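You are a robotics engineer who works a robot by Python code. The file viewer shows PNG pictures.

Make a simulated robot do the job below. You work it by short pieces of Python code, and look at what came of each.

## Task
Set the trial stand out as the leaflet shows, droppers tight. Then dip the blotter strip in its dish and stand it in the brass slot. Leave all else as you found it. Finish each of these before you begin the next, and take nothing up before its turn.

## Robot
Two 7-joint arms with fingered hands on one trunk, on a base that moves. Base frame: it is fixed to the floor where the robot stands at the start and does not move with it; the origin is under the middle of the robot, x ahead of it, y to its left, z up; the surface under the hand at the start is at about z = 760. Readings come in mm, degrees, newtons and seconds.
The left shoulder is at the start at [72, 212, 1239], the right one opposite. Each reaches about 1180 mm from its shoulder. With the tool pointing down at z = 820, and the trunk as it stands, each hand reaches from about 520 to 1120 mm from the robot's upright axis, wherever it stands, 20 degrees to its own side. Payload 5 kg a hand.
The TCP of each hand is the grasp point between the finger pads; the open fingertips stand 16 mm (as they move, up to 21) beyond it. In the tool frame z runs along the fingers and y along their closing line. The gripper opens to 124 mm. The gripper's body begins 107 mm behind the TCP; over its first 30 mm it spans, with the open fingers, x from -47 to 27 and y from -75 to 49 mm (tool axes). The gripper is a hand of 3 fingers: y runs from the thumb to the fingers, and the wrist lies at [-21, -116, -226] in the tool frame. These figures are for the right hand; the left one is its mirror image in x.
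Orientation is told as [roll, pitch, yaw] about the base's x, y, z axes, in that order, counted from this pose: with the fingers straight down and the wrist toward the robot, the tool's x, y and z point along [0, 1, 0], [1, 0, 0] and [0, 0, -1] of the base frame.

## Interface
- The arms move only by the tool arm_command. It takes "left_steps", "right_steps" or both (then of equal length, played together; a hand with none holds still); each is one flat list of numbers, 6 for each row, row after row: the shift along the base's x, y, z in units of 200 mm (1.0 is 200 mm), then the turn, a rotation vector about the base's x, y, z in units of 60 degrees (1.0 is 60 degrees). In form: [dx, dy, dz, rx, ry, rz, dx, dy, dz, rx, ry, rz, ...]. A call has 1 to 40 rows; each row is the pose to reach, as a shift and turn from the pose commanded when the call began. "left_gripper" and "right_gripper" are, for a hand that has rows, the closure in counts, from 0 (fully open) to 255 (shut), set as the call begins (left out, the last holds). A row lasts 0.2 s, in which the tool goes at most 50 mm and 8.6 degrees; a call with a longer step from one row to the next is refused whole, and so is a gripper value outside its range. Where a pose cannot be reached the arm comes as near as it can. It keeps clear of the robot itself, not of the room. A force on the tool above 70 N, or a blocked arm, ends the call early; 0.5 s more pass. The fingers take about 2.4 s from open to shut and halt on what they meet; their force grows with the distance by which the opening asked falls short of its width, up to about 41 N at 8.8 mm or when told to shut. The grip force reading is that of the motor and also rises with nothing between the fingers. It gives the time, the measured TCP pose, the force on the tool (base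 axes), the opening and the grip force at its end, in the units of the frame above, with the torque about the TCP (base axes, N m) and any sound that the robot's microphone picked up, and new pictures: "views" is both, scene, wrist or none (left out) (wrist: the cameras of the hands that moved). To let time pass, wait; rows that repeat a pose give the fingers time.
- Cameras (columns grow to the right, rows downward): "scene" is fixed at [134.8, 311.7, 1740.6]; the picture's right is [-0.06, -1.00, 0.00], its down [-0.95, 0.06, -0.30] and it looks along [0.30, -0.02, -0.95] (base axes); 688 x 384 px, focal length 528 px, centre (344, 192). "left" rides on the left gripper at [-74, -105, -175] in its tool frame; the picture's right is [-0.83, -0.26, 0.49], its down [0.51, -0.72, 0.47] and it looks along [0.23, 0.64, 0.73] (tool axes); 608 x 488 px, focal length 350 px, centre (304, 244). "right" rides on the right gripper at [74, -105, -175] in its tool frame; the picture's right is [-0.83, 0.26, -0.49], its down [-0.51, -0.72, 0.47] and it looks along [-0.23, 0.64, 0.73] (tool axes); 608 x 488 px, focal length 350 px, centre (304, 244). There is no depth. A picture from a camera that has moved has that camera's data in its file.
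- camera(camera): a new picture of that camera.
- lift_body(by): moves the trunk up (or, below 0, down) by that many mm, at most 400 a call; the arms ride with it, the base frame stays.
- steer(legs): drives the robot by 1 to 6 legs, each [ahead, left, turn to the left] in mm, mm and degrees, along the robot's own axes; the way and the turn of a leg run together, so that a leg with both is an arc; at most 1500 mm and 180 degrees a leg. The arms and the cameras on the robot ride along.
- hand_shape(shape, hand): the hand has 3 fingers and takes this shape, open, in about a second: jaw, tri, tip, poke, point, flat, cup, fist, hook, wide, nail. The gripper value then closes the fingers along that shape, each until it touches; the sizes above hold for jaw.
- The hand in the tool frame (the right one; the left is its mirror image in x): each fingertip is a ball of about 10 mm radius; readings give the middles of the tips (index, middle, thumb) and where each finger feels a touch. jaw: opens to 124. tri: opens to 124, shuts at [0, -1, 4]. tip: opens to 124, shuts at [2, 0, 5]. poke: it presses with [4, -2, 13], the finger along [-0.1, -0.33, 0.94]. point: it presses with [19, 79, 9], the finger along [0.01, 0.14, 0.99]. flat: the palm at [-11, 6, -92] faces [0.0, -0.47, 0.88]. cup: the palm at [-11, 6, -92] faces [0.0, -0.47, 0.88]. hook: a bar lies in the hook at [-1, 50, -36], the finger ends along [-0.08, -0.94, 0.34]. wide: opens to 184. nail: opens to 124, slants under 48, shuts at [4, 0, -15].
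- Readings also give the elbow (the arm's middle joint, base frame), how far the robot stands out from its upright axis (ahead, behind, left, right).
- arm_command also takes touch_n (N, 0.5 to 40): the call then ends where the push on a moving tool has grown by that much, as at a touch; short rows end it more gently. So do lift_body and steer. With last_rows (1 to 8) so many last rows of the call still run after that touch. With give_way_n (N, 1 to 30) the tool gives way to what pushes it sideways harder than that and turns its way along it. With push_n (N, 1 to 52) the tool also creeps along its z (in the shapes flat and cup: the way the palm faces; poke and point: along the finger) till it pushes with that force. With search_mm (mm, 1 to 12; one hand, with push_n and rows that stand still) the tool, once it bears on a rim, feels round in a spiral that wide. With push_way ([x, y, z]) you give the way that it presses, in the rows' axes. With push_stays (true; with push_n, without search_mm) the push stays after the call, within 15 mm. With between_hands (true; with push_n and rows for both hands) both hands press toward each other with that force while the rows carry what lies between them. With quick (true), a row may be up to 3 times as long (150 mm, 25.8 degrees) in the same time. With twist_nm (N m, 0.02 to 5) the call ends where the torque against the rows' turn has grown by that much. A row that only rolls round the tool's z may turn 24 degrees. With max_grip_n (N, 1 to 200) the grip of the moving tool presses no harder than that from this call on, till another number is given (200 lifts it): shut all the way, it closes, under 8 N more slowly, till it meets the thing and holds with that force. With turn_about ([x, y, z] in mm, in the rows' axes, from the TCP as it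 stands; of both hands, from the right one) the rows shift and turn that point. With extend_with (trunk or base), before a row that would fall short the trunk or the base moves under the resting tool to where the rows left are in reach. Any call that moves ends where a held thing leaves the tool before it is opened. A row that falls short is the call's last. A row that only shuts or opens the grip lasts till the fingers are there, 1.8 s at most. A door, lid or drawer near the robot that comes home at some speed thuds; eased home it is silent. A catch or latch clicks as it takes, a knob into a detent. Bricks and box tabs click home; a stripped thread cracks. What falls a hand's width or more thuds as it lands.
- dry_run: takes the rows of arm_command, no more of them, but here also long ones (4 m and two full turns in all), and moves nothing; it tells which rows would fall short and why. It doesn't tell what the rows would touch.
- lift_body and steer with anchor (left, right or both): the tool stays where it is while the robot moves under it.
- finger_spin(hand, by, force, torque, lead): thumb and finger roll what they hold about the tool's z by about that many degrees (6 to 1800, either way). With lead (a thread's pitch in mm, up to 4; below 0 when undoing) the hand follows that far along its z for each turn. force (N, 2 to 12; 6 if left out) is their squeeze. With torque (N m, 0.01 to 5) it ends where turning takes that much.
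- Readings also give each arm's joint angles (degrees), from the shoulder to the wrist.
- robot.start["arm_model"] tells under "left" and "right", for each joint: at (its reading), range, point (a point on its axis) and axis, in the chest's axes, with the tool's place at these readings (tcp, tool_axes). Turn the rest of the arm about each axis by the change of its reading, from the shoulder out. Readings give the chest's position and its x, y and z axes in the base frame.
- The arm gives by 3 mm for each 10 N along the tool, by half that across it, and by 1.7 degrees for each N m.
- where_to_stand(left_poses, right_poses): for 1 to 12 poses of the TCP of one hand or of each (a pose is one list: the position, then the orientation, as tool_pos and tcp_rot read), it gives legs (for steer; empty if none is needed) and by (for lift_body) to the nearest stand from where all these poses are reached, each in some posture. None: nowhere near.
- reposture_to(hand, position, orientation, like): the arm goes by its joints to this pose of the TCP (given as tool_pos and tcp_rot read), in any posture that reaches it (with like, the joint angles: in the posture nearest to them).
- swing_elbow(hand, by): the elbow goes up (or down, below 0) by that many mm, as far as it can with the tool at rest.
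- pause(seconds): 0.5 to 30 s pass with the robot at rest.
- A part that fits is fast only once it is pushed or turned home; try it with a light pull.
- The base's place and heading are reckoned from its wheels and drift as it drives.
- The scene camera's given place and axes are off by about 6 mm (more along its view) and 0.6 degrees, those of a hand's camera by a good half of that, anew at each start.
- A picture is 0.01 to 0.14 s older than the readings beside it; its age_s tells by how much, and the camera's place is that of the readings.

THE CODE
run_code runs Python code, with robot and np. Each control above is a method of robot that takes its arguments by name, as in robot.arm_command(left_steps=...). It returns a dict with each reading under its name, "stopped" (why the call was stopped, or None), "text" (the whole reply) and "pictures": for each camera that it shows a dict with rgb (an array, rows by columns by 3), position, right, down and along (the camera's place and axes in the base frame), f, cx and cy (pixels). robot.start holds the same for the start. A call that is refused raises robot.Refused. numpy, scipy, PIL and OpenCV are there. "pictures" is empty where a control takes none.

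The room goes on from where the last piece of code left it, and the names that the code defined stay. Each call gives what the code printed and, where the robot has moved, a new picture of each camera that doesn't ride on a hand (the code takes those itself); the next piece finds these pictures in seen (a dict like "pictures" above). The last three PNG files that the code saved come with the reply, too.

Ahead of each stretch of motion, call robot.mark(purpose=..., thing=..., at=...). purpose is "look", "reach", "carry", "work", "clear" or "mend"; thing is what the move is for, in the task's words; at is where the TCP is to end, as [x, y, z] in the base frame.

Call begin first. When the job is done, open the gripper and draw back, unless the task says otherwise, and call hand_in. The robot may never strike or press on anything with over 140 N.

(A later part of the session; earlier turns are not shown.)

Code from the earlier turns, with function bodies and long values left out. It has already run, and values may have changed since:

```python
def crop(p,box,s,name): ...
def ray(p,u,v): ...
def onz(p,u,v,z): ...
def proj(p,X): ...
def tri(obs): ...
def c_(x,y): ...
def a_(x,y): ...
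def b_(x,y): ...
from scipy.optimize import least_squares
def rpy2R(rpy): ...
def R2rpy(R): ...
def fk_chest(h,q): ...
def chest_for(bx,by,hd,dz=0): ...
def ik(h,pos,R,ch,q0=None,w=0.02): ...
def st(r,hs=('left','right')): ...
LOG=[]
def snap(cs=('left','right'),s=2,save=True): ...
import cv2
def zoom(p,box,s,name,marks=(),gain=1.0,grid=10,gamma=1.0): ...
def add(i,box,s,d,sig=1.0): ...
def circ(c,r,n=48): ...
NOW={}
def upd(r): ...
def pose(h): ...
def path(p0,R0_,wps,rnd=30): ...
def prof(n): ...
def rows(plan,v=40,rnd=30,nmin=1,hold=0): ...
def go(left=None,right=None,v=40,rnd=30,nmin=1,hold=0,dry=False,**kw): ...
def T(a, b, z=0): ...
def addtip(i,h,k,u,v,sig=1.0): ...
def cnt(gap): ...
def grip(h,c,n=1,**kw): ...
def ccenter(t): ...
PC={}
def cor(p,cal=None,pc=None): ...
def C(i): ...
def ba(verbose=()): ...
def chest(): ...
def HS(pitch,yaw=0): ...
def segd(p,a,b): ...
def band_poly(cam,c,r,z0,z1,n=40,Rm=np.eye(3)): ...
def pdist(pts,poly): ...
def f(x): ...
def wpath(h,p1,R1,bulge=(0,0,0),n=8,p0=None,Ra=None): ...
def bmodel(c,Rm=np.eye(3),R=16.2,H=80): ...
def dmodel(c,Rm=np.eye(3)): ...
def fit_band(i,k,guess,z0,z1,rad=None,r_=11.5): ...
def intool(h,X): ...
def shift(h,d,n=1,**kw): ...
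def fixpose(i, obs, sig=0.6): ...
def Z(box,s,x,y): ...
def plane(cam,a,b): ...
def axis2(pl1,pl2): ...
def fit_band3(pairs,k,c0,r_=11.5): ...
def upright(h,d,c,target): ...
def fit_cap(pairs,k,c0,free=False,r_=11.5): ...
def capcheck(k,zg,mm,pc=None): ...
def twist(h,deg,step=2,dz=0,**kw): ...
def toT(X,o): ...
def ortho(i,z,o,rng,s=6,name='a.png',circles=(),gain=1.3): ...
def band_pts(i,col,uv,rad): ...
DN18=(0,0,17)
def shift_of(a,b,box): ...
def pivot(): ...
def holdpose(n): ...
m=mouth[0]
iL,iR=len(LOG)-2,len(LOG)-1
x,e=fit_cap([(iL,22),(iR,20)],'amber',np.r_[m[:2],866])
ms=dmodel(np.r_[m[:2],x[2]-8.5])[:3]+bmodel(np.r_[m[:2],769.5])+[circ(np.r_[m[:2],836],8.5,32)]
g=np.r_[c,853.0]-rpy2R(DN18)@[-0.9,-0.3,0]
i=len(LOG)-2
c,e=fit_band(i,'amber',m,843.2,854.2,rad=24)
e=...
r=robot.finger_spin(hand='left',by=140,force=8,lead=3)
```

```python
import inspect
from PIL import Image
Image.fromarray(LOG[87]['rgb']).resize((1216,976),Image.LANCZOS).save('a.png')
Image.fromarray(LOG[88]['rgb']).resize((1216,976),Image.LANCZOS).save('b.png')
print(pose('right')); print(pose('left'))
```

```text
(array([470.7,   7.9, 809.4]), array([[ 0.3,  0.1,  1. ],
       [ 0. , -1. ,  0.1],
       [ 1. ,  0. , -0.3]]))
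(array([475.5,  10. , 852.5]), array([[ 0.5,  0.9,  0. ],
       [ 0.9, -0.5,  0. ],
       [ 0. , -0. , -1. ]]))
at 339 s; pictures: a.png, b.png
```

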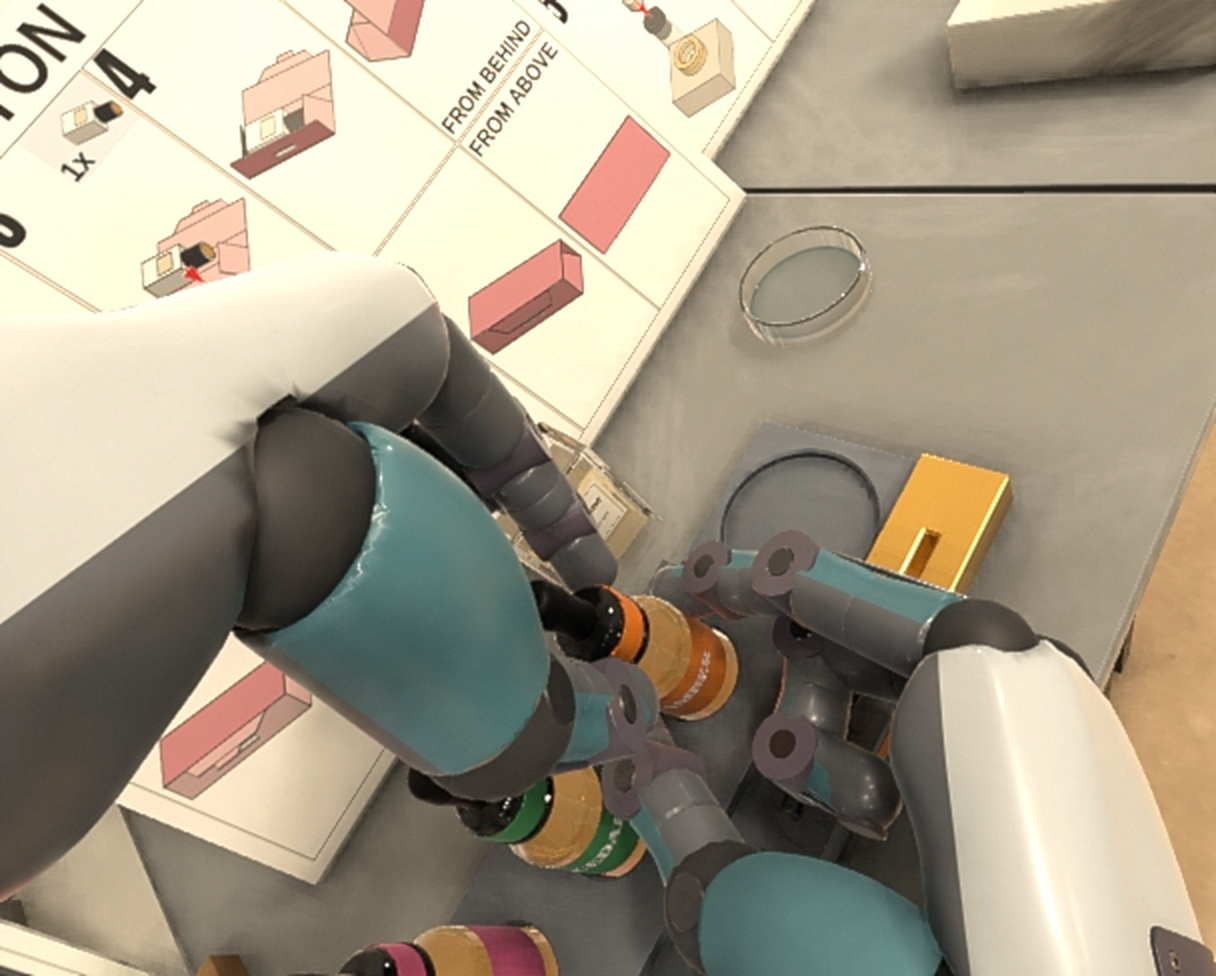

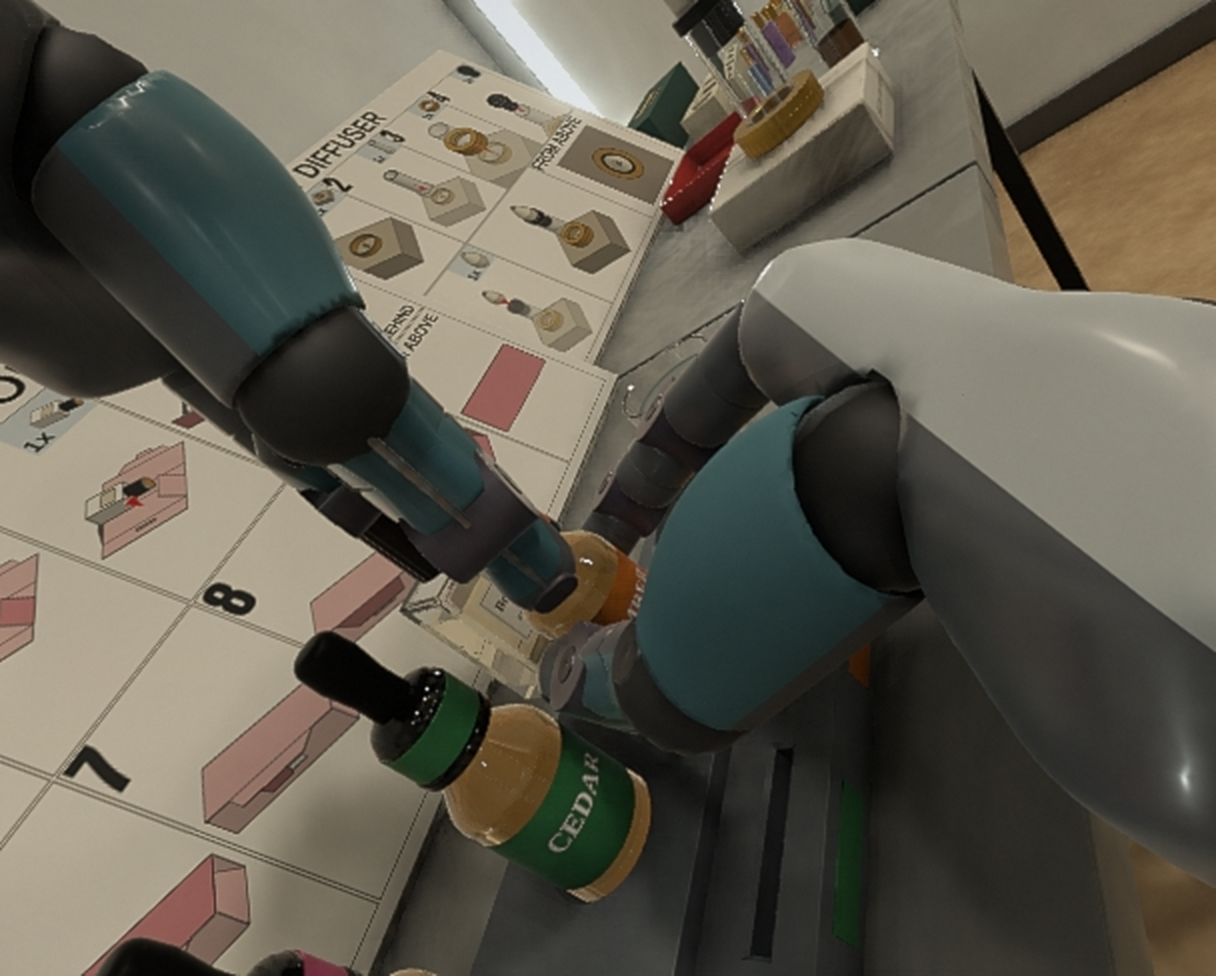

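```python
r=shift('left',(0,0,0),n=4,left_gripper=255,max_grip_n=38)
print(NOW['left_touch'],NOW['left_fingertips'],NOW['left_finger_gap'],NOW['left_finger_force'],NOW['left_torque'],NOW['right_torque'],NOW['left_wrist_force'])
r=twist('left',24,step=2,twist_nm=0.27,turn_about=pivot())
print(r['text'][:1500])
snap(['left','right'],True)
```

```text
t 342.4 stopped None
left [475.8, 9.9, 852.1] [0.5, -0.2, -29.6] F [1.0, -0.3, -0.2] T [-0.03, -0.05, 0.1] gap 13.9 gf 38.0 q [75.5, 13.3, -60.1, 101.2, 31.0, -79.6, 30.8]
[[-2.3, 17.7, 5.0], [11.9, -3.3, -68.4], [-0.7, -19.2, 3.5]] [[-3.0, 12.1, 4.6], None, [0.1, -12.0, 3.2]] []
[[-3.0, 12.1, 4.6], None, [0.1, -12.0, 3.2]] [[-2.3, 17.7, 5.0], [11.9, -3.3, -68.4], [-0.7, -19.2, 3.5]] 13.9 38.0 [-0.03, -0.05, 0.1] [0.06, 0.03, -0.08] [1.0, -0.3, -0.2]
t 345.5 stopped None
left [476.1, 12.0, 850.3] [0.6, -0.2, -53.3] F [2.8, 0.6, 0.1] T [-0.04, -0.1, 0.22] gap 14.0 gf 38.1 q [78.3, 15.5, -60.3, 97.0, 49.2, -71.1, 5.1]
right [470.5, 7.4, 809.3] [74.8, -0.3, -83.6] F [-1.0, -0.5, 0.7] T [0.05, -0.01, -0.24] gap 20.2 gf 30.4 q [32.2, 20.2, -38.9, 111.9, -57.4, -85.1, 156.8]
[[-2.3, 17.7, 5.0], [12.2, -3.5, -71.5], [-3.7, -19.0, 3.7]] [[-1.7, 12.4, 6.0], None, [-4.4, -11.9, 2.6]] [[5.8, 21.5, 5.7], [-11.1, -2.2, -71.3], [2.8, -22.9, 3.7]] [[5.7, 16.5, 5.8], None, [3.4, -15.1, 3.8]] []
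clock: 345.5
left_tool_pos: [476.1, 12.0, 850.3]
left_tcp_rot: [0.6, -0.2, -53.3]
left_wrist_force: [2.8, 0.6, 0.1]
left_torque: [-0.04, -0.1, 0.22]
left_finger_gap: 14.0
left_finger_force: 38.1
left_shape: tip
left_fingertips: [[-2.3, 17.7, 5.0], [12.2, -3.5, -71.5], [-3.7, -19.0, 3.7]]
left_touch: [[-1.7, 12.4, 6.0], -, [-4.4, -11.9, 2.6]]
left_joint angles: [78.3, 15.5, -60.3, 97.0, 49.2, -71.1, 5.1]
left_elbow: [176.6, 466.0, 960.1]
right_tool_pos: [470.5, 7.4, 809.3]
right_tcp_rot: [74.8, -0.3, -83.6]
right_wrist_force: [-1.0, -0.5, 0.7]
right_torque: [0.05, -0.01, -0.24]
right_finger_gap: 20.2
right_finger_force: 30.4
right_shape: tip
right_fingertips: [[5.8, 21.5, 5.7], [-11.1, -2.2, -71.3], [2.8, -22.9, 3.7]]
right_touch: [[5.7, 16.5, 5.8], -, [3.4, -15.1, 3.8]]
right_joint angles: [32.2, 20.2, -38.9, 111.9, -57.4, -85.1, 156.8]
right_elbow: [-53.8, -232.7, 787.7]
left joints allow a turn about the tool's z of: [180.0, -60.0]
trunk travel left (down, up): [-434.0, 129.0]
robot x, y, heading: [-233.4, 103.5, 6.7]
stands out: [745.0, 260.0, 394.0, 444.0]
chest position: [-179.6, 109.9, 1248.4]
chest axes: [[0.8837, 0.1048, -0.4562], [-0.1177, 0.9931, 0.0001], [0.4531, 0.0536, 0.8899]]
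left idx 89
right idx 90
at 346 s; pictures: scene, left.png, right.png
```

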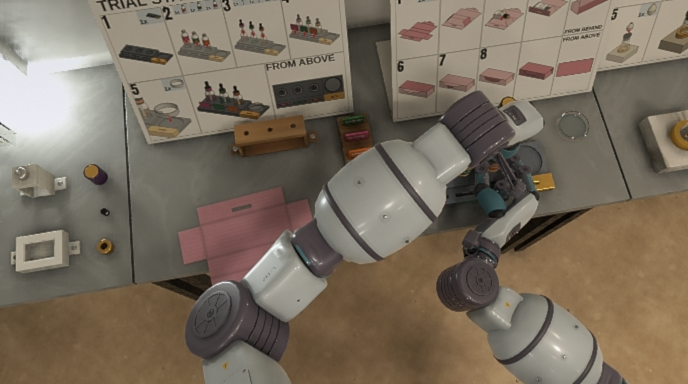

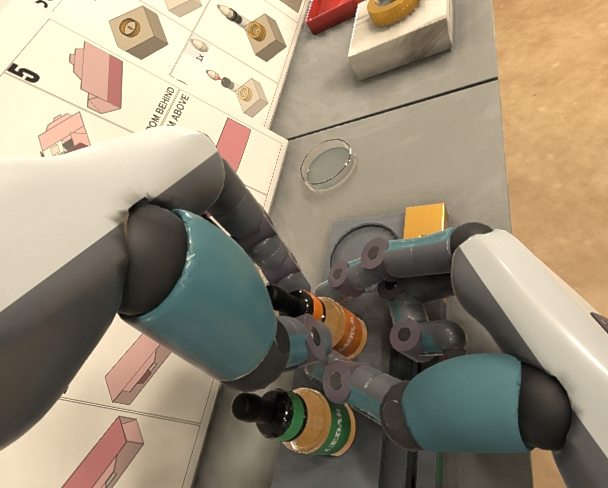

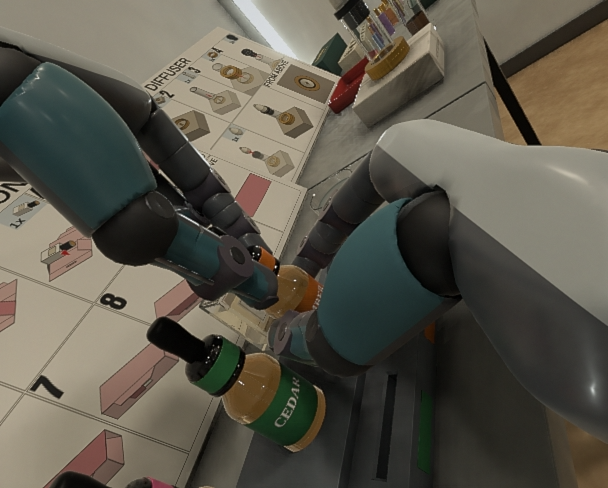

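```python
r=shift('left',(0,0,0),n=2,left_gripper=cnt(31))
p,Rm=pose('left')
r=go(left=[((475.6,9.6,851.0),(0,0,0))])
snap(['left','right'],False)
iL,iR=len(LOG)-2,len(LOG)-1
PC[iR]=PC[75]
x,e=fit_cap([(iL,26),(iR,24)],'amber',np.r_[m[:2],845.5]);print('band centre',x[:3],round(e,2), intool('left',x[:3]))
ms=dmodel(np.r_[x[:2],x[2]-8.5])[:3]+bmodel(np.r_[x[:2],769])[:2]
zoom(LOG[iL],(250,260,400,400),7,'a.png',[proj(C(iL),x) for x in ms],gain=1.2)
zoom(LOG[iR],(170,190,340,340),7,'b.png',[proj(C(iR),x) for x in ms],gain=1.6,gamma=0.8)
```

```text
t 350.0 stopped None
left [476.0, 11.3, 851.6] [0.4, 0.0, -53.8] F [-0.3, 0.5, -0.1] T [0.0, -0.03, 0.01] gap 32.9 gf 0.1 q [78.4, 15.5, -60.3, 96.9, 49.7, -71.3, 4.8]
[[-2.1, 25.4, 4.8], [13.2, -4.8, -57.2], [-0.1, -25.9, 3.2]] None []
t 352.7 stopped None
left [476.5, 7.5, 850.2] [0.3, -0.1, 0.0] F [-0.5, 0.0, -0.3] T [-0.02, 0.03, -0.01] gap 32.9 gf 0.1 q [72.8, 7.1, -60.1, 100.9, 13.2, -95.5, 56.1]
  > right_touch: [[0.7, 17.5, 5.6], -, [0.1, -15.6, 4.3]]
left idx 91
Traceback (most recent call last):
  File "code82", line 4, in <module>
    snap(['left','right'],False)
    ~~~~^^^^^^^^^^^^^^^^^^^^^^^^
  File "code5", line 17, in snap
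    im=Image.fromarray(p['rgb']); im.resize((im.width*s,im.height*s),Image.BICUBIC).save(c+'.png')
                                  ~~~~~~~~~^^^^^^^^^^^^^^^^^^^^^^^^^^^^^^^^^^^^^^^^
ValueError: height and width must be > 0
at 353 s; pictures: scene
```

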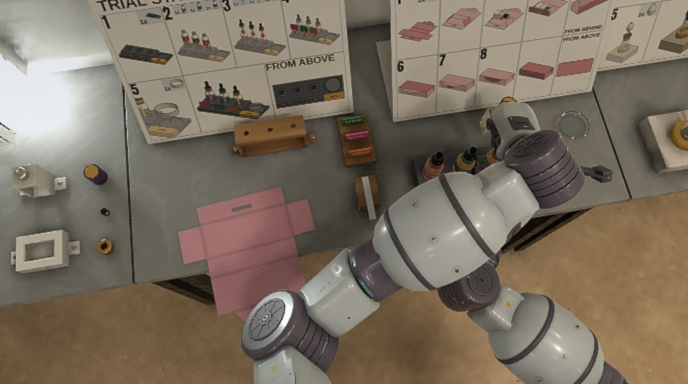

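```python
snap(save=False)
iL,iR=len(LOG)-2,len(LOG)-1
PC[iR]=PC[75]
x,e=fit_cap([(iL,26),(iR,24)],'amber',np.r_[m[:2],845.5]);print('band centre',x[:3],round(e,2), intool('left',x[:3]))
ms=dmodel(np.r_[x[:2],x[2]-8.5])[:3]+bmodel(np.r_[x[:2],769])[:2]
zoom(LOG[iL],(250,260,400,400),7,'a.png',[proj(C(iL),x) for x in ms],gain=1.2)
zoom(LOG[iR],(170,190,340,340),7,'b.png',[proj(C(iR),x) for x in ms],gain=1.6,gamma=0.8)
```

```text
left idx 92
right idx 93
band centre [475.6   6.6 845.8] 0.87 [-0.9 -0.9  4.4]
at 355 s; pictures: a.png, b.png
```

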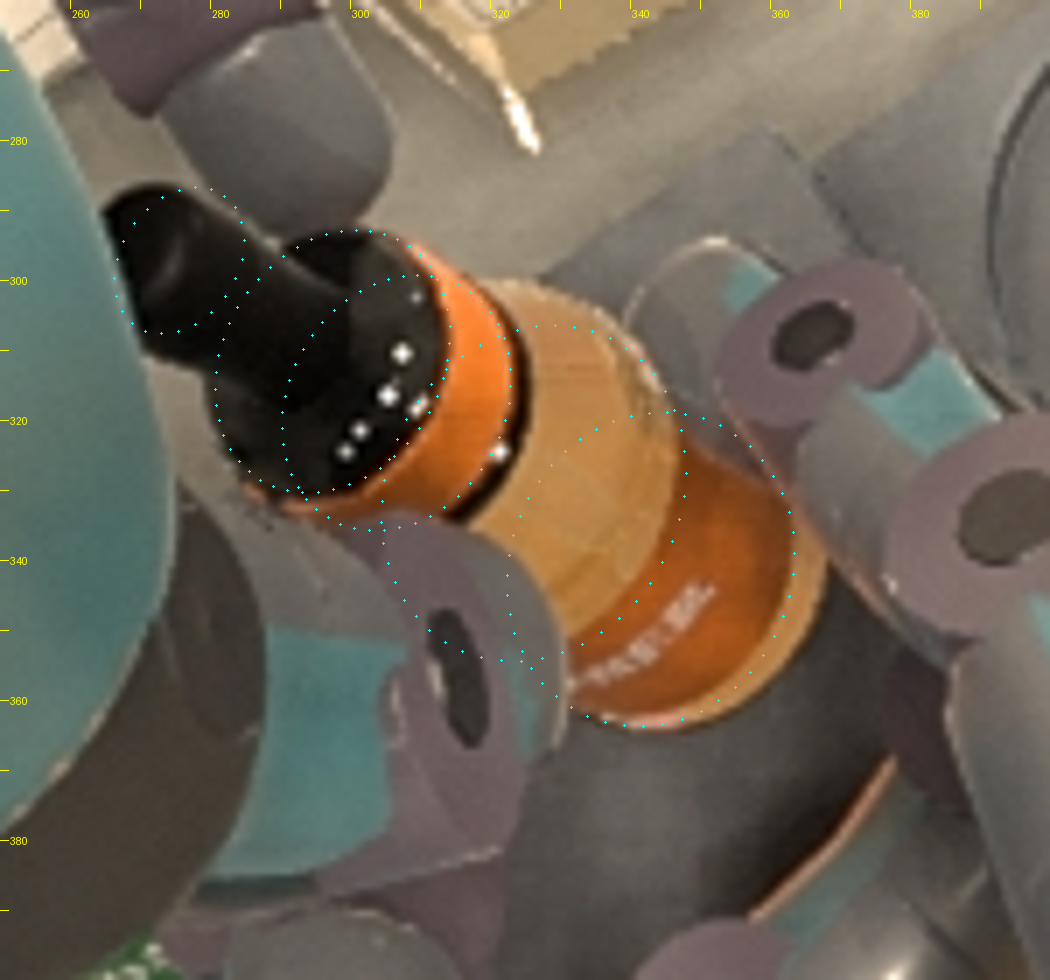

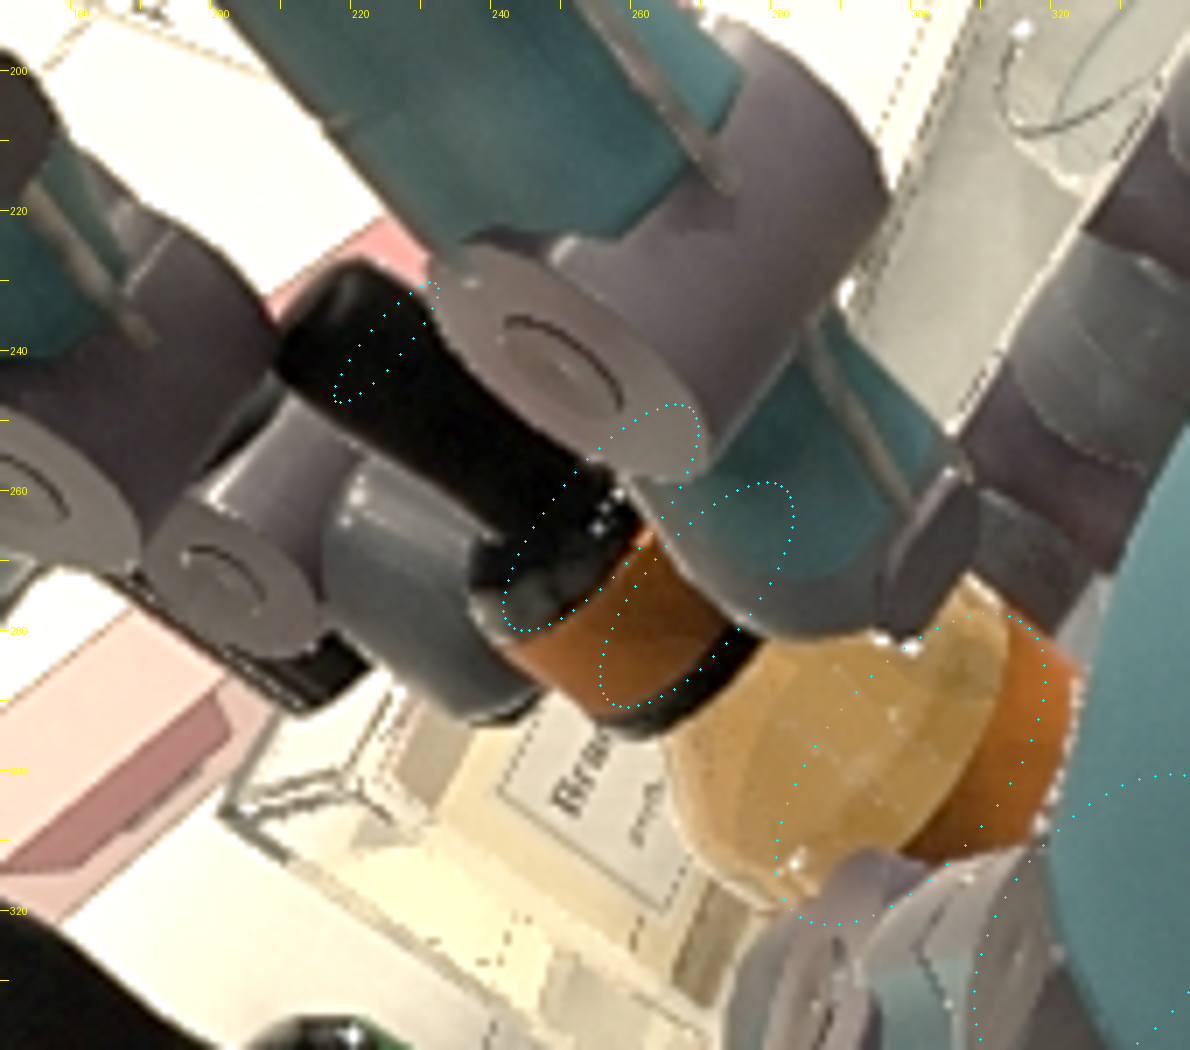

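```python
r=shift('left',(0,0,0),n=4,left_gripper=255,max_grip_n=38)
r=twist('left',48,step=2,twist_nm=0.27,turn_about=pivot())
print(r['stopped'])
snap(save=True,s=2)
```

```text
t 359.7 stopped None
left [476.2, 8.3, 849.5] [0.4, -0.3, -0.1] F [1.8, -0.6, 0.8] T [-0.01, -0.09, 0.05] gap 16.9 gf 37.9 q [72.8, 7.2, -60.2, 100.9, 13.0, -95.4, 56.2]
[[-2.4, 16.7, 5.0], [13.2, -4.6, -70.4], [0.1, -18.6, 2.4]] [[-2.0, 11.1, 5.5], None, [0.3, -12.3, 2.0]] []
t 365.3 stopped stopped in row 16 (left hand): the torque grew by the amount asked; the commanded pose is now the measured one
left [477.2, 7.1, 850.1] [0.2, -0.5, -29.0] F [2.9, 0.2, -0.2] T [0.0, -0.1, 0.29] gap 16.8 gf 38.5 q [75.2, 13.1, -60.1, 101.2, 30.2, -79.2, 31.5]
right [471.3, 6.7, 810.0] [74.8, -0.5, -84.3] F [-0.2, -0.1, 1.2] T [-0.01, 0.0, -0.3] gap 18.8 gf 30.5 q [32.4, 19.9, -38.8, 111.6, -57.7, -85.5, 156.7]
[[-2.4, 16.7, 5.0], [12.3, -2.4, -70.9], [-3.2, -19.3, 2.8]] [[-2.4, 10.8, 4.7], None, [-3.4, -12.6, 1.7]] [[1.6, 22.8, 6.4], [-11.1, -2.2, -71.3], [-0.5, -22.1, 4.6]] [[1.1, 16.9, 5.5], None, [1.1, -15.1, 3.6]] []
stopped in row 16 (left hand): the torque grew by the amount asked; the commanded pose is now the measured one
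left idx 94
right idx 95
at 366 s; pictures: scene, left.png, right.png
```

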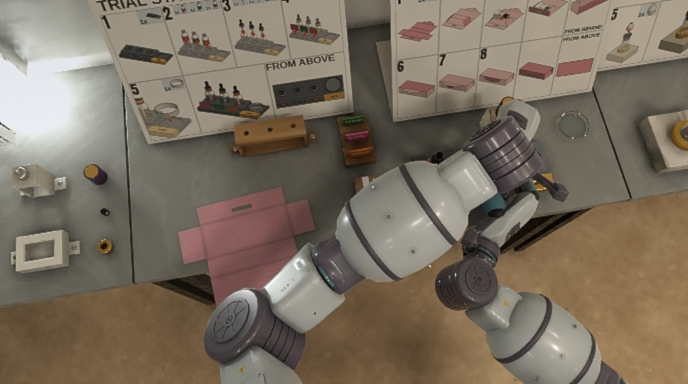

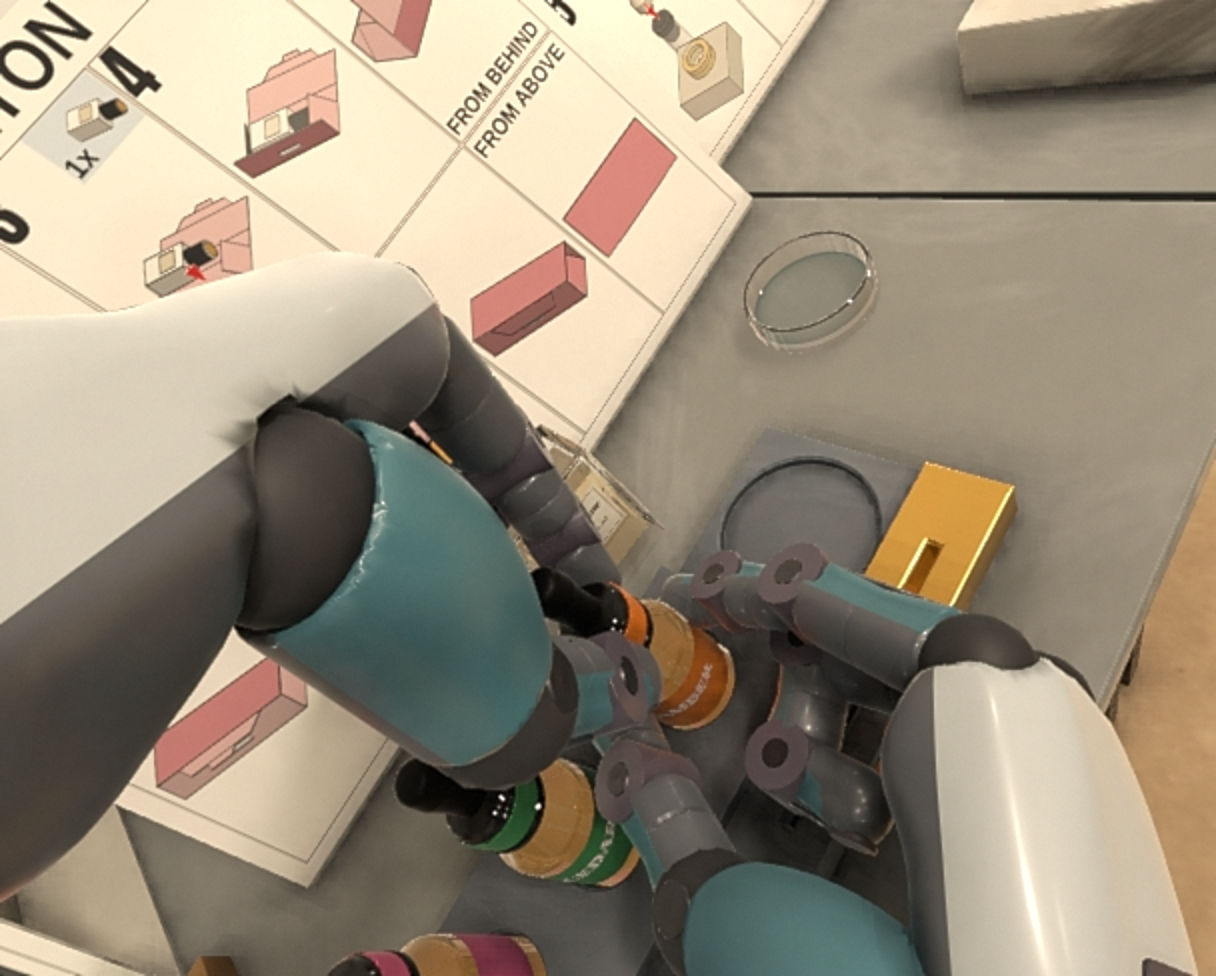

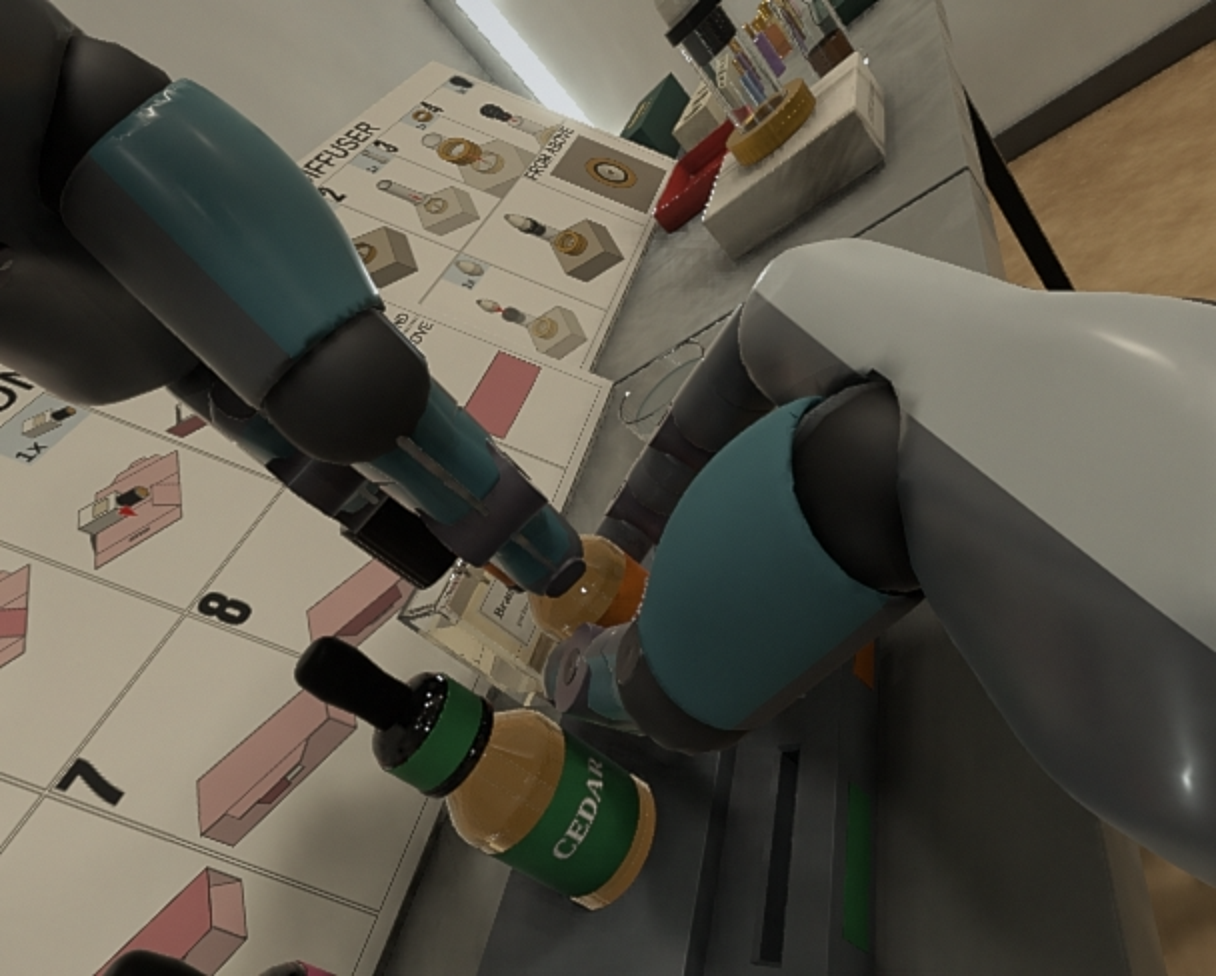

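```python
def toolview(i,h,xt,rng=((-110,90),(-170,30)),s=5,name='a.png'):
    cam=C(i); r=LOG[i]['r']; p=np.array(r[h+'_tool_pos']); Rm=rpy2R(r[h+'_tcp_rot'])
    ys=np.arange(rng[0][0],rng[0][1],1/s); zs=np.arange(rng[1][0],rng[1][1],1/s)
    Y,Zz=np.meshgrid(ys,zs); P=np.stack([np.full_like(Y,xt),Y,Zz],-1).reshape(-1,3)@Rm.T+p
    d=P-cam['position']; u=cam['cx']+cam['f']*(d@cam['right'])/(d@cam['along']); v=cam['cy']+cam['f']*(d@cam['down'])/(d@cam['along'])
    im=cv2.remap(LOG[i]['rgb'],(u-.5).reshape(Y.shape).astype('f4'),(v-.5).reshape(Y.shape).astype('f4'),cv2.INTER_CUBIC)
    im=np.ascontiguousarray(im)
    for y in range(rng[0][0],rng[0][1],10):
        cv2.line(im,((y-rng[0][0])*s,0),((y-rng[0][0])*s,im.shape[0]),(255,255,0) if y%50==0 else (120,120,0),1); cv2.putText(im,str(y),((y-rng[0][0])*s+2,12),0,0.35,(255,0,0))
    for z in range(rng[1][0],rng[1][1],10):
        cv2.line(im,(0,(z-rng[1][0])*s),(im.shape[1],(z-rng[1][0])*s),(255,255,0) if z%50==0 else (120,120,0),1); cv2.putText(im,str(z),(2,(z-rng[1][0])*s+12),0,0.35,(255,0,0))
    Image.fromarray(im).save(name)
    print('cam in tool',Rm.T@(cam['position']-p))
toolview(89,'right',5,name='a.png'); toolview(94,'right',5,name='b.png')
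```

```text
Traceback (most recent call last):
  File "code86", line 14, in <module>
    toolview(89,'right',5,name='a.png'); toolview(94,'right',5,name='b.png')
    ~~~~~~~~^^^^^^^^^^^^^^^^^^^^^^^^^^^
  File "code86", line 2, in toolview
    cam=C(i); r=LOG[i]['r']; p=np.array(r[h+'_tool_pos']); Rm=rpy2R(r[h+'_tcp_rot'])
                                        ~^^^^^^^^^^^^^^^
KeyError: 'right_tool_pos'
at 366 s; pictures: none, as the robot has not moved
```

```python
print(LOG[94]['r'].keys())
def toolview(i,ps,xt,rng=((-110,90),(-170,30)),s=5,name='a.png'):
    cam=C(i); p,Rm=ps
    ys=np.arange(rng[0][0],rng[0][1],1/s); zs=np.arange(rng[1][0],rng[1][1],1/s)
    Y,Zz=np.meshgrid(ys,zs); P=np.stack([np.full_like(Y,xt),Y,Zz],-1).reshape(-1,3)@Rm.T+p
    d=P-cam['position']; u=cam['cx']+cam['f']*(d@cam['right'])/(d@cam['along']); v=cam['cy']+cam['f']*(d@cam['down'])/(d@cam['along'])
    im=cv2.remap(LOG[i]['rgb'],(u-.5).reshape(Y.shape).astype('f4'),(v-.5).reshape(Y.shape).astype('f4'),cv2.INTER_CUBIC)
    im=np.ascontiguousarray(im)
    for y in range(rng[0][0],rng[0][1],10):
        cv2.line(im,((y-rng[0][0])*s,0),((y-rng[0][0])*s,im.shape[0]),(255,255,0) if y%50==0 else (120,120,0),1); cv2.putText(im,str(y),((y-rng[0][0])*s+2,12),0,0.35,(255,0,0))
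    for z in range(rng[1][0],rng[1][1],10):
        cv2.line(im,(0,(z-rng[1][0])*s),(im.shape[1],(z-rng[1][0])*s),(255,255,0) if z%50==0 else (120,120,0),1); cv2.putText(im,str(z),(2,(z-rng[1][0])*s+12),0,0.35,(255,0,0))
    Image.fromarray(im).save(name)
    print('cam in tool',Rm.T@(cam['position']-p))
toolview(94,pose('right'),10,name='a.png'); toolview(89,(np.array([470.5,7.4,809.3]),rpy2R((74.8,-0.3,-83.6))),10,name='b.png')
```

```text
dict_keys(['stopped', 'text', 'taken'])
cam in tool [ 167.3    2.1 -172.2]
cam in tool [ 174.7  -55.2 -161.5]
at 366 s; pictures: a.png, b.png
```

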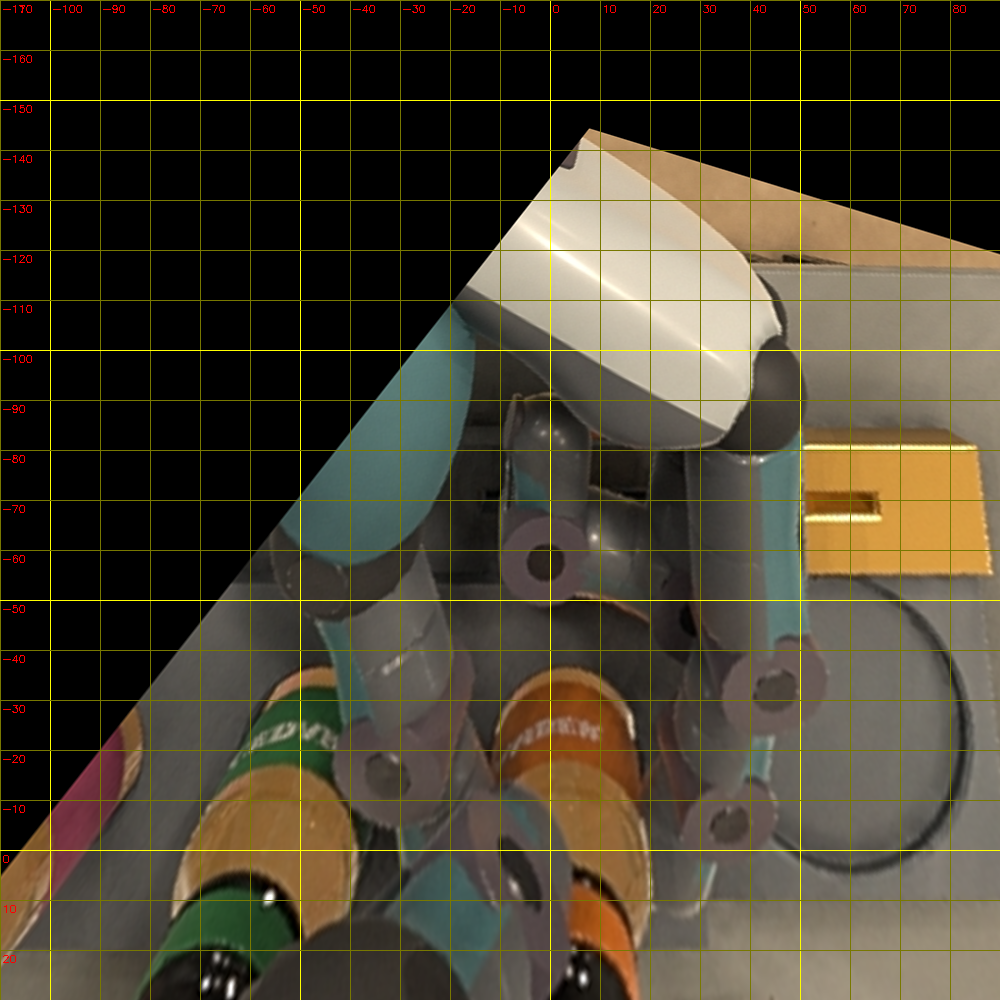

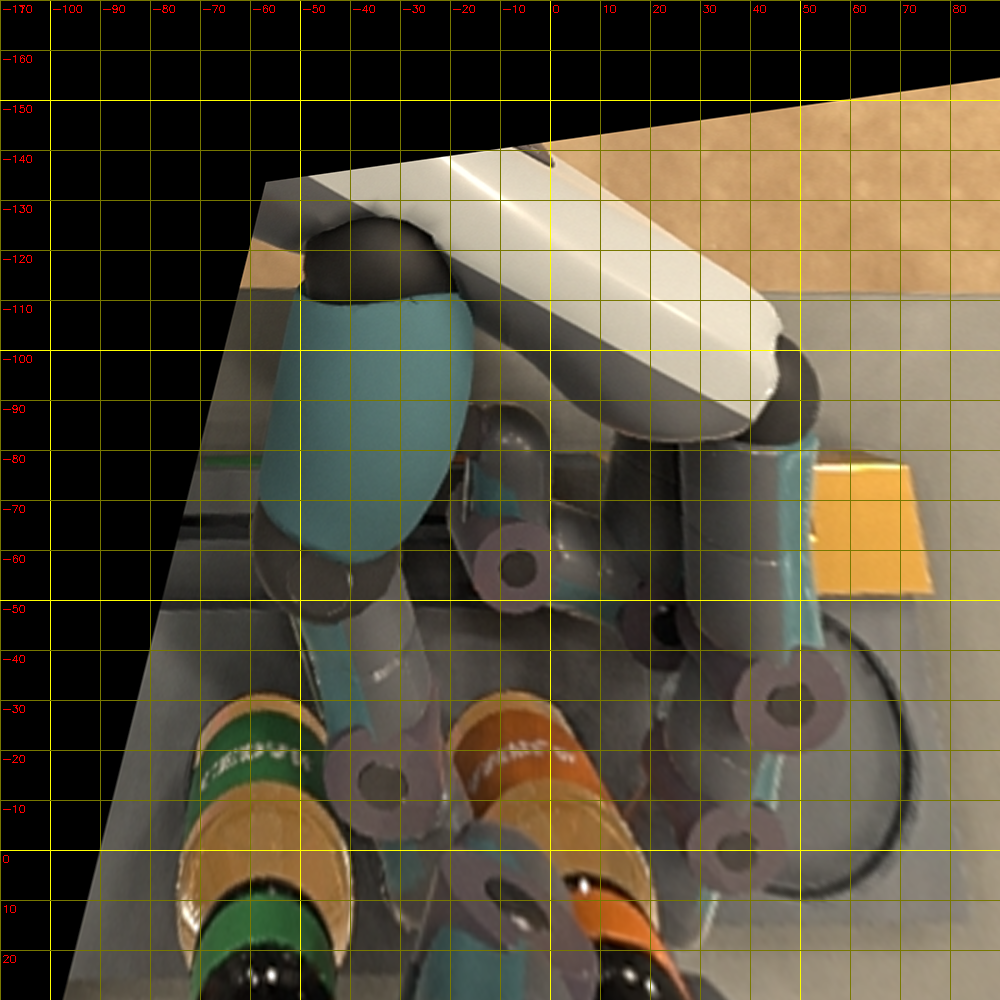

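```python
zoom(LOG[87],(350,95,460,190),10,'a.png',gain=1.2)
zoom(LOG[87],(330,195,520,320),6.5,'b.png',gain=1.4)
zoom(LOG[89],(280,120,390,215),10,'c.png',gain=1.2)
for i in (21,74,76,82,87,89,94,2,26,28):
    c=C(i); print(i,LOG[i]['cam'],np.round(c['position']),np.round(proj(c,np.array([550,-170,770.]))),np.round(proj(c,np.array([480,-60,770.]))))
```

```text
21 left [380. -77. 985.] [538. 140.] [420. 293.]
74 left [ 368.  -73. 1095.] [552. 236.] [464. 350.]
76 left [ 366.  -84. 1027.] [554. 195.] [450. 330.]
82 left [ 396.  -90. 1018.] [590. 189.] [443. 322.]
87 left [ 348.   -1. 1021.] [403. 147.] [399. 270.]
89 left [ 355.   51. 1020.] [331. 168.] [369. 264.]
94 left [ 350.   -6. 1017.] [405. 151.] [398. 276.]
2 right [ 247.  227. 1171.] [448. 382.] [386. 387.]
26 right [231. 215. 948.] [331. 171.] [346. 209.]
28 right [291. 220. 921.] [354. 138.] [378. 170.]
at 366 s; pictures: a.png, b.png, c.png
```

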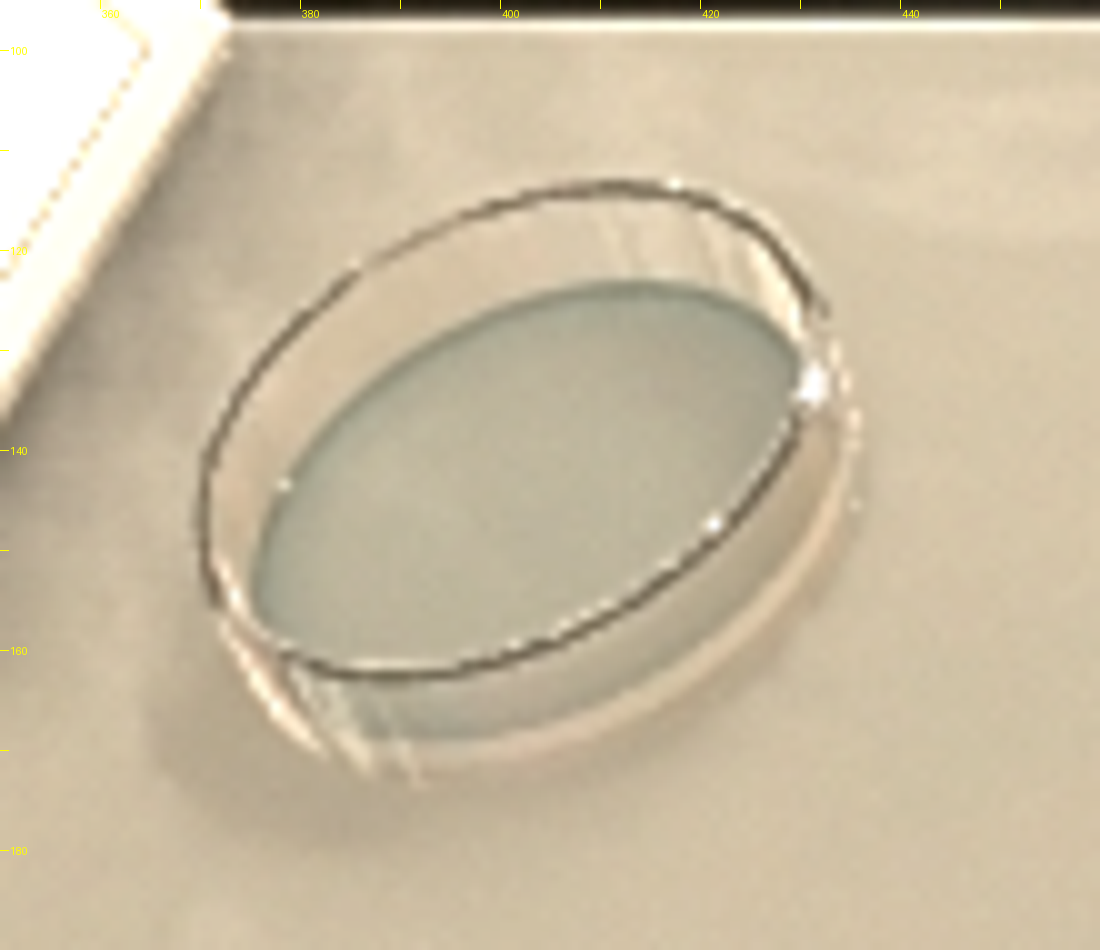

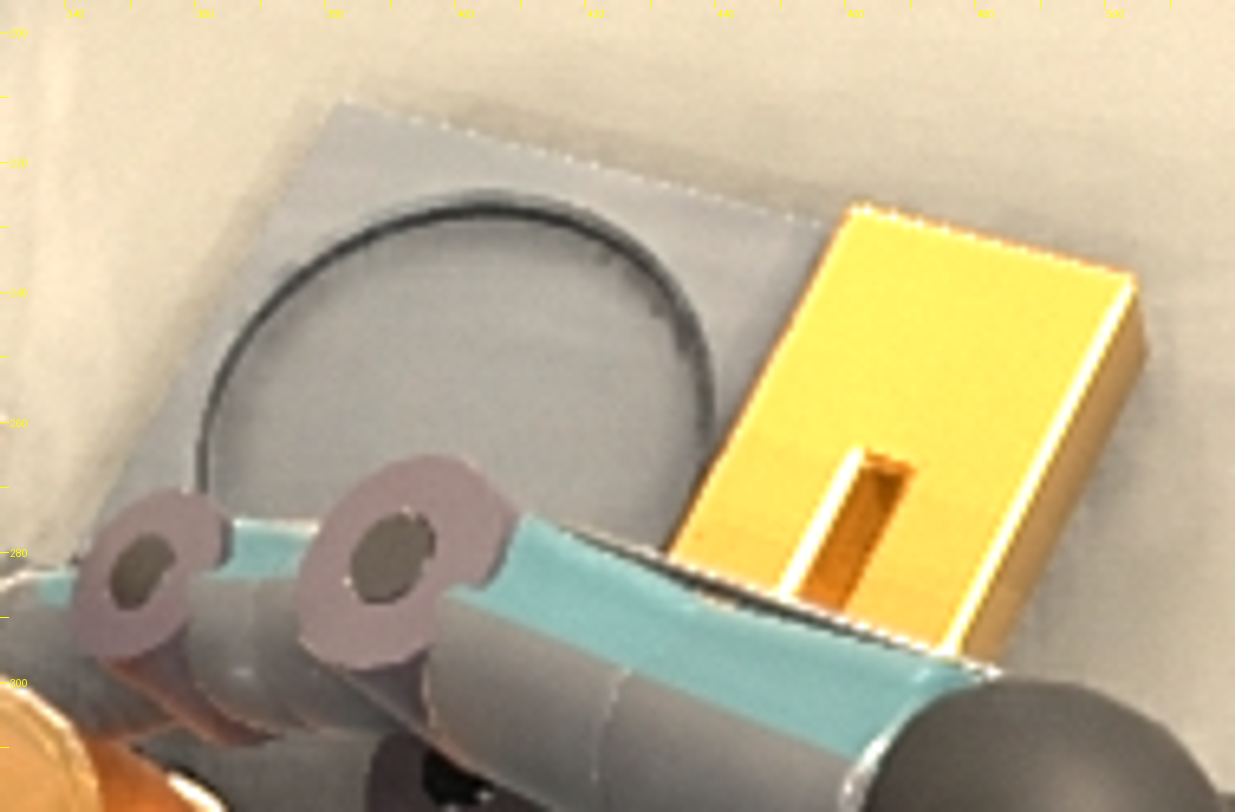

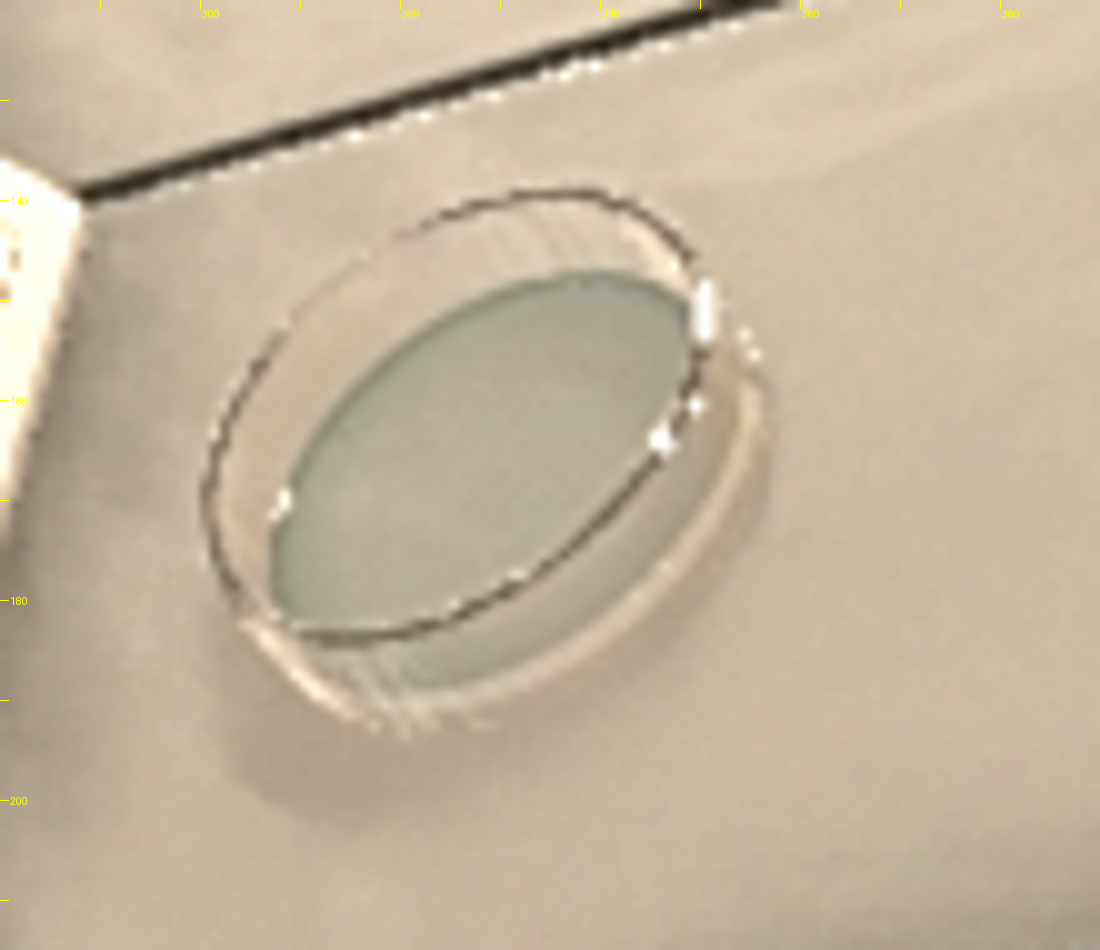

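```python
def Zs(box,s,pts): return np.array(pts,float)/s+np.array(box[:2])
rim87=Zs((350,95),10,[(203,520),(225,420),(300,315),(400,245),(500,203),(610,187),(700,198),(770,240),(810,295),(800,420),(760,495),(700,560),(600,622),(500,663),(400,678),(320,668),(215,600)])
liq87=Zs((350,95),10,[(255,590),(280,490),(350,400),(450,328),(550,293),(640,286),(730,302),(790,345),(360,725),(450,740),(560,715)])
bot87=Zs((350,95),10,[(440,768),(560,748),(700,678),(803,578),(855,470)])
rim89=Zs((280,120),10,[(207,490),(228,415),(270,350),(450,213),(550,192),(630,205),(690,252),(698,375),(640,470),(560,555),(460,612),(350,640),(240,607)])
liq89=Zs((280,120),10,[(272,560),(300,470),(380,375),(480,298),(590,273),(670,292)])
def cfit(i,pts,z):
    W=np.array([onz(C(i),u,v,z) for u,v in pts])[:,:2]
    s=least_squares(lambda x:np.hypot(*(W-x[:2]).T)-x[2],np.r_[W.mean(0),25]); return np.round(s.x,1),round(float(np.std(s.fun)),2)
for z in (772,775,778,781):
    print(z,cfit(87,rim87,z),cfit(89,rim89,z))
for z in (762,765,768): print('liq',z,cfit(87,liq87,z),cfit(89,liq89,z))
print('bot',cfit(87,bot87,761))
seat87=Zs((330,195),6.5,[(197,470),(205,400),(250,320),(320,252),(400,208),(490,192),(580,210),(660,270),(705,350),(716,420)])
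for z in (768,770,772): print('seat',z,cfit(87,seat87,z))
for n,uv,z in (('BR',(340,98),771.5),('brBR',(853,205),780),('brFR',(1137,275),780),('slotBR',(858,447),780),('slotFR',(917,465),780)):
    print(n,onz(C(87),*Zs((330,195),6.5,[uv])[0],z))
zoom(LOG[21],(340,90,608,380),4,'a.png',gain=1.2)
zoom(LOG[76],(380,140,608,400),4.5,'b.png',gain=1.2)
```

```text
772 (array([ 558.8, -177.6,   30.6]), 0.35) (array([ 560.4, -179.8,   30.7]), 0.3)
775 (array([ 556.3, -175.5,   30.3]), 0.35) (array([ 557.9, -177.1,   30.3]), 0.3)
778 (array([ 553.7, -173.4,   29.9]), 0.34) (array([ 555.5, -174.3,   29.9]), 0.3)
781 (array([ 551.2, -171.2,   29.5]), 0.34) (array([ 553. , -171.5,   29.6]), 0.29)
liq 762 (array([ 557.9, -176.5,   28.5]), 0.27) (array([ 558.3, -178. ,   28.7]), 0.52)
liq 765 (array([ 555.4, -174.5,   28.2]), 0.27) (array([ 556. , -175.4,   28.3]), 0.52)
liq 768 (array([ 553. , -172.4,   27.8]), 0.27) (array([ 553.6, -172.7,   28. ]), 0.51)
bot (array([ 557.9, -176.7,   31.7]), 0.04)
seat 768 (array([486.8, -67.6,  32.5]), 0.38)
seat 770 (array([485.7, -67.1,  32.3]), 0.37)
seat 772 (array([484.6, -66.6,  32. ]), 0.37)
BR [ 525.5 -101.2  771.5]
brBR [ 453.1 -108.4  780. ]
brFR [ 423.3 -111.9  780. ]
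slotBR [437.5 -82.3 780. ]
slotFR [431.3 -83.1 780. ]
at 366 s; pictures: a.png, b.png
```

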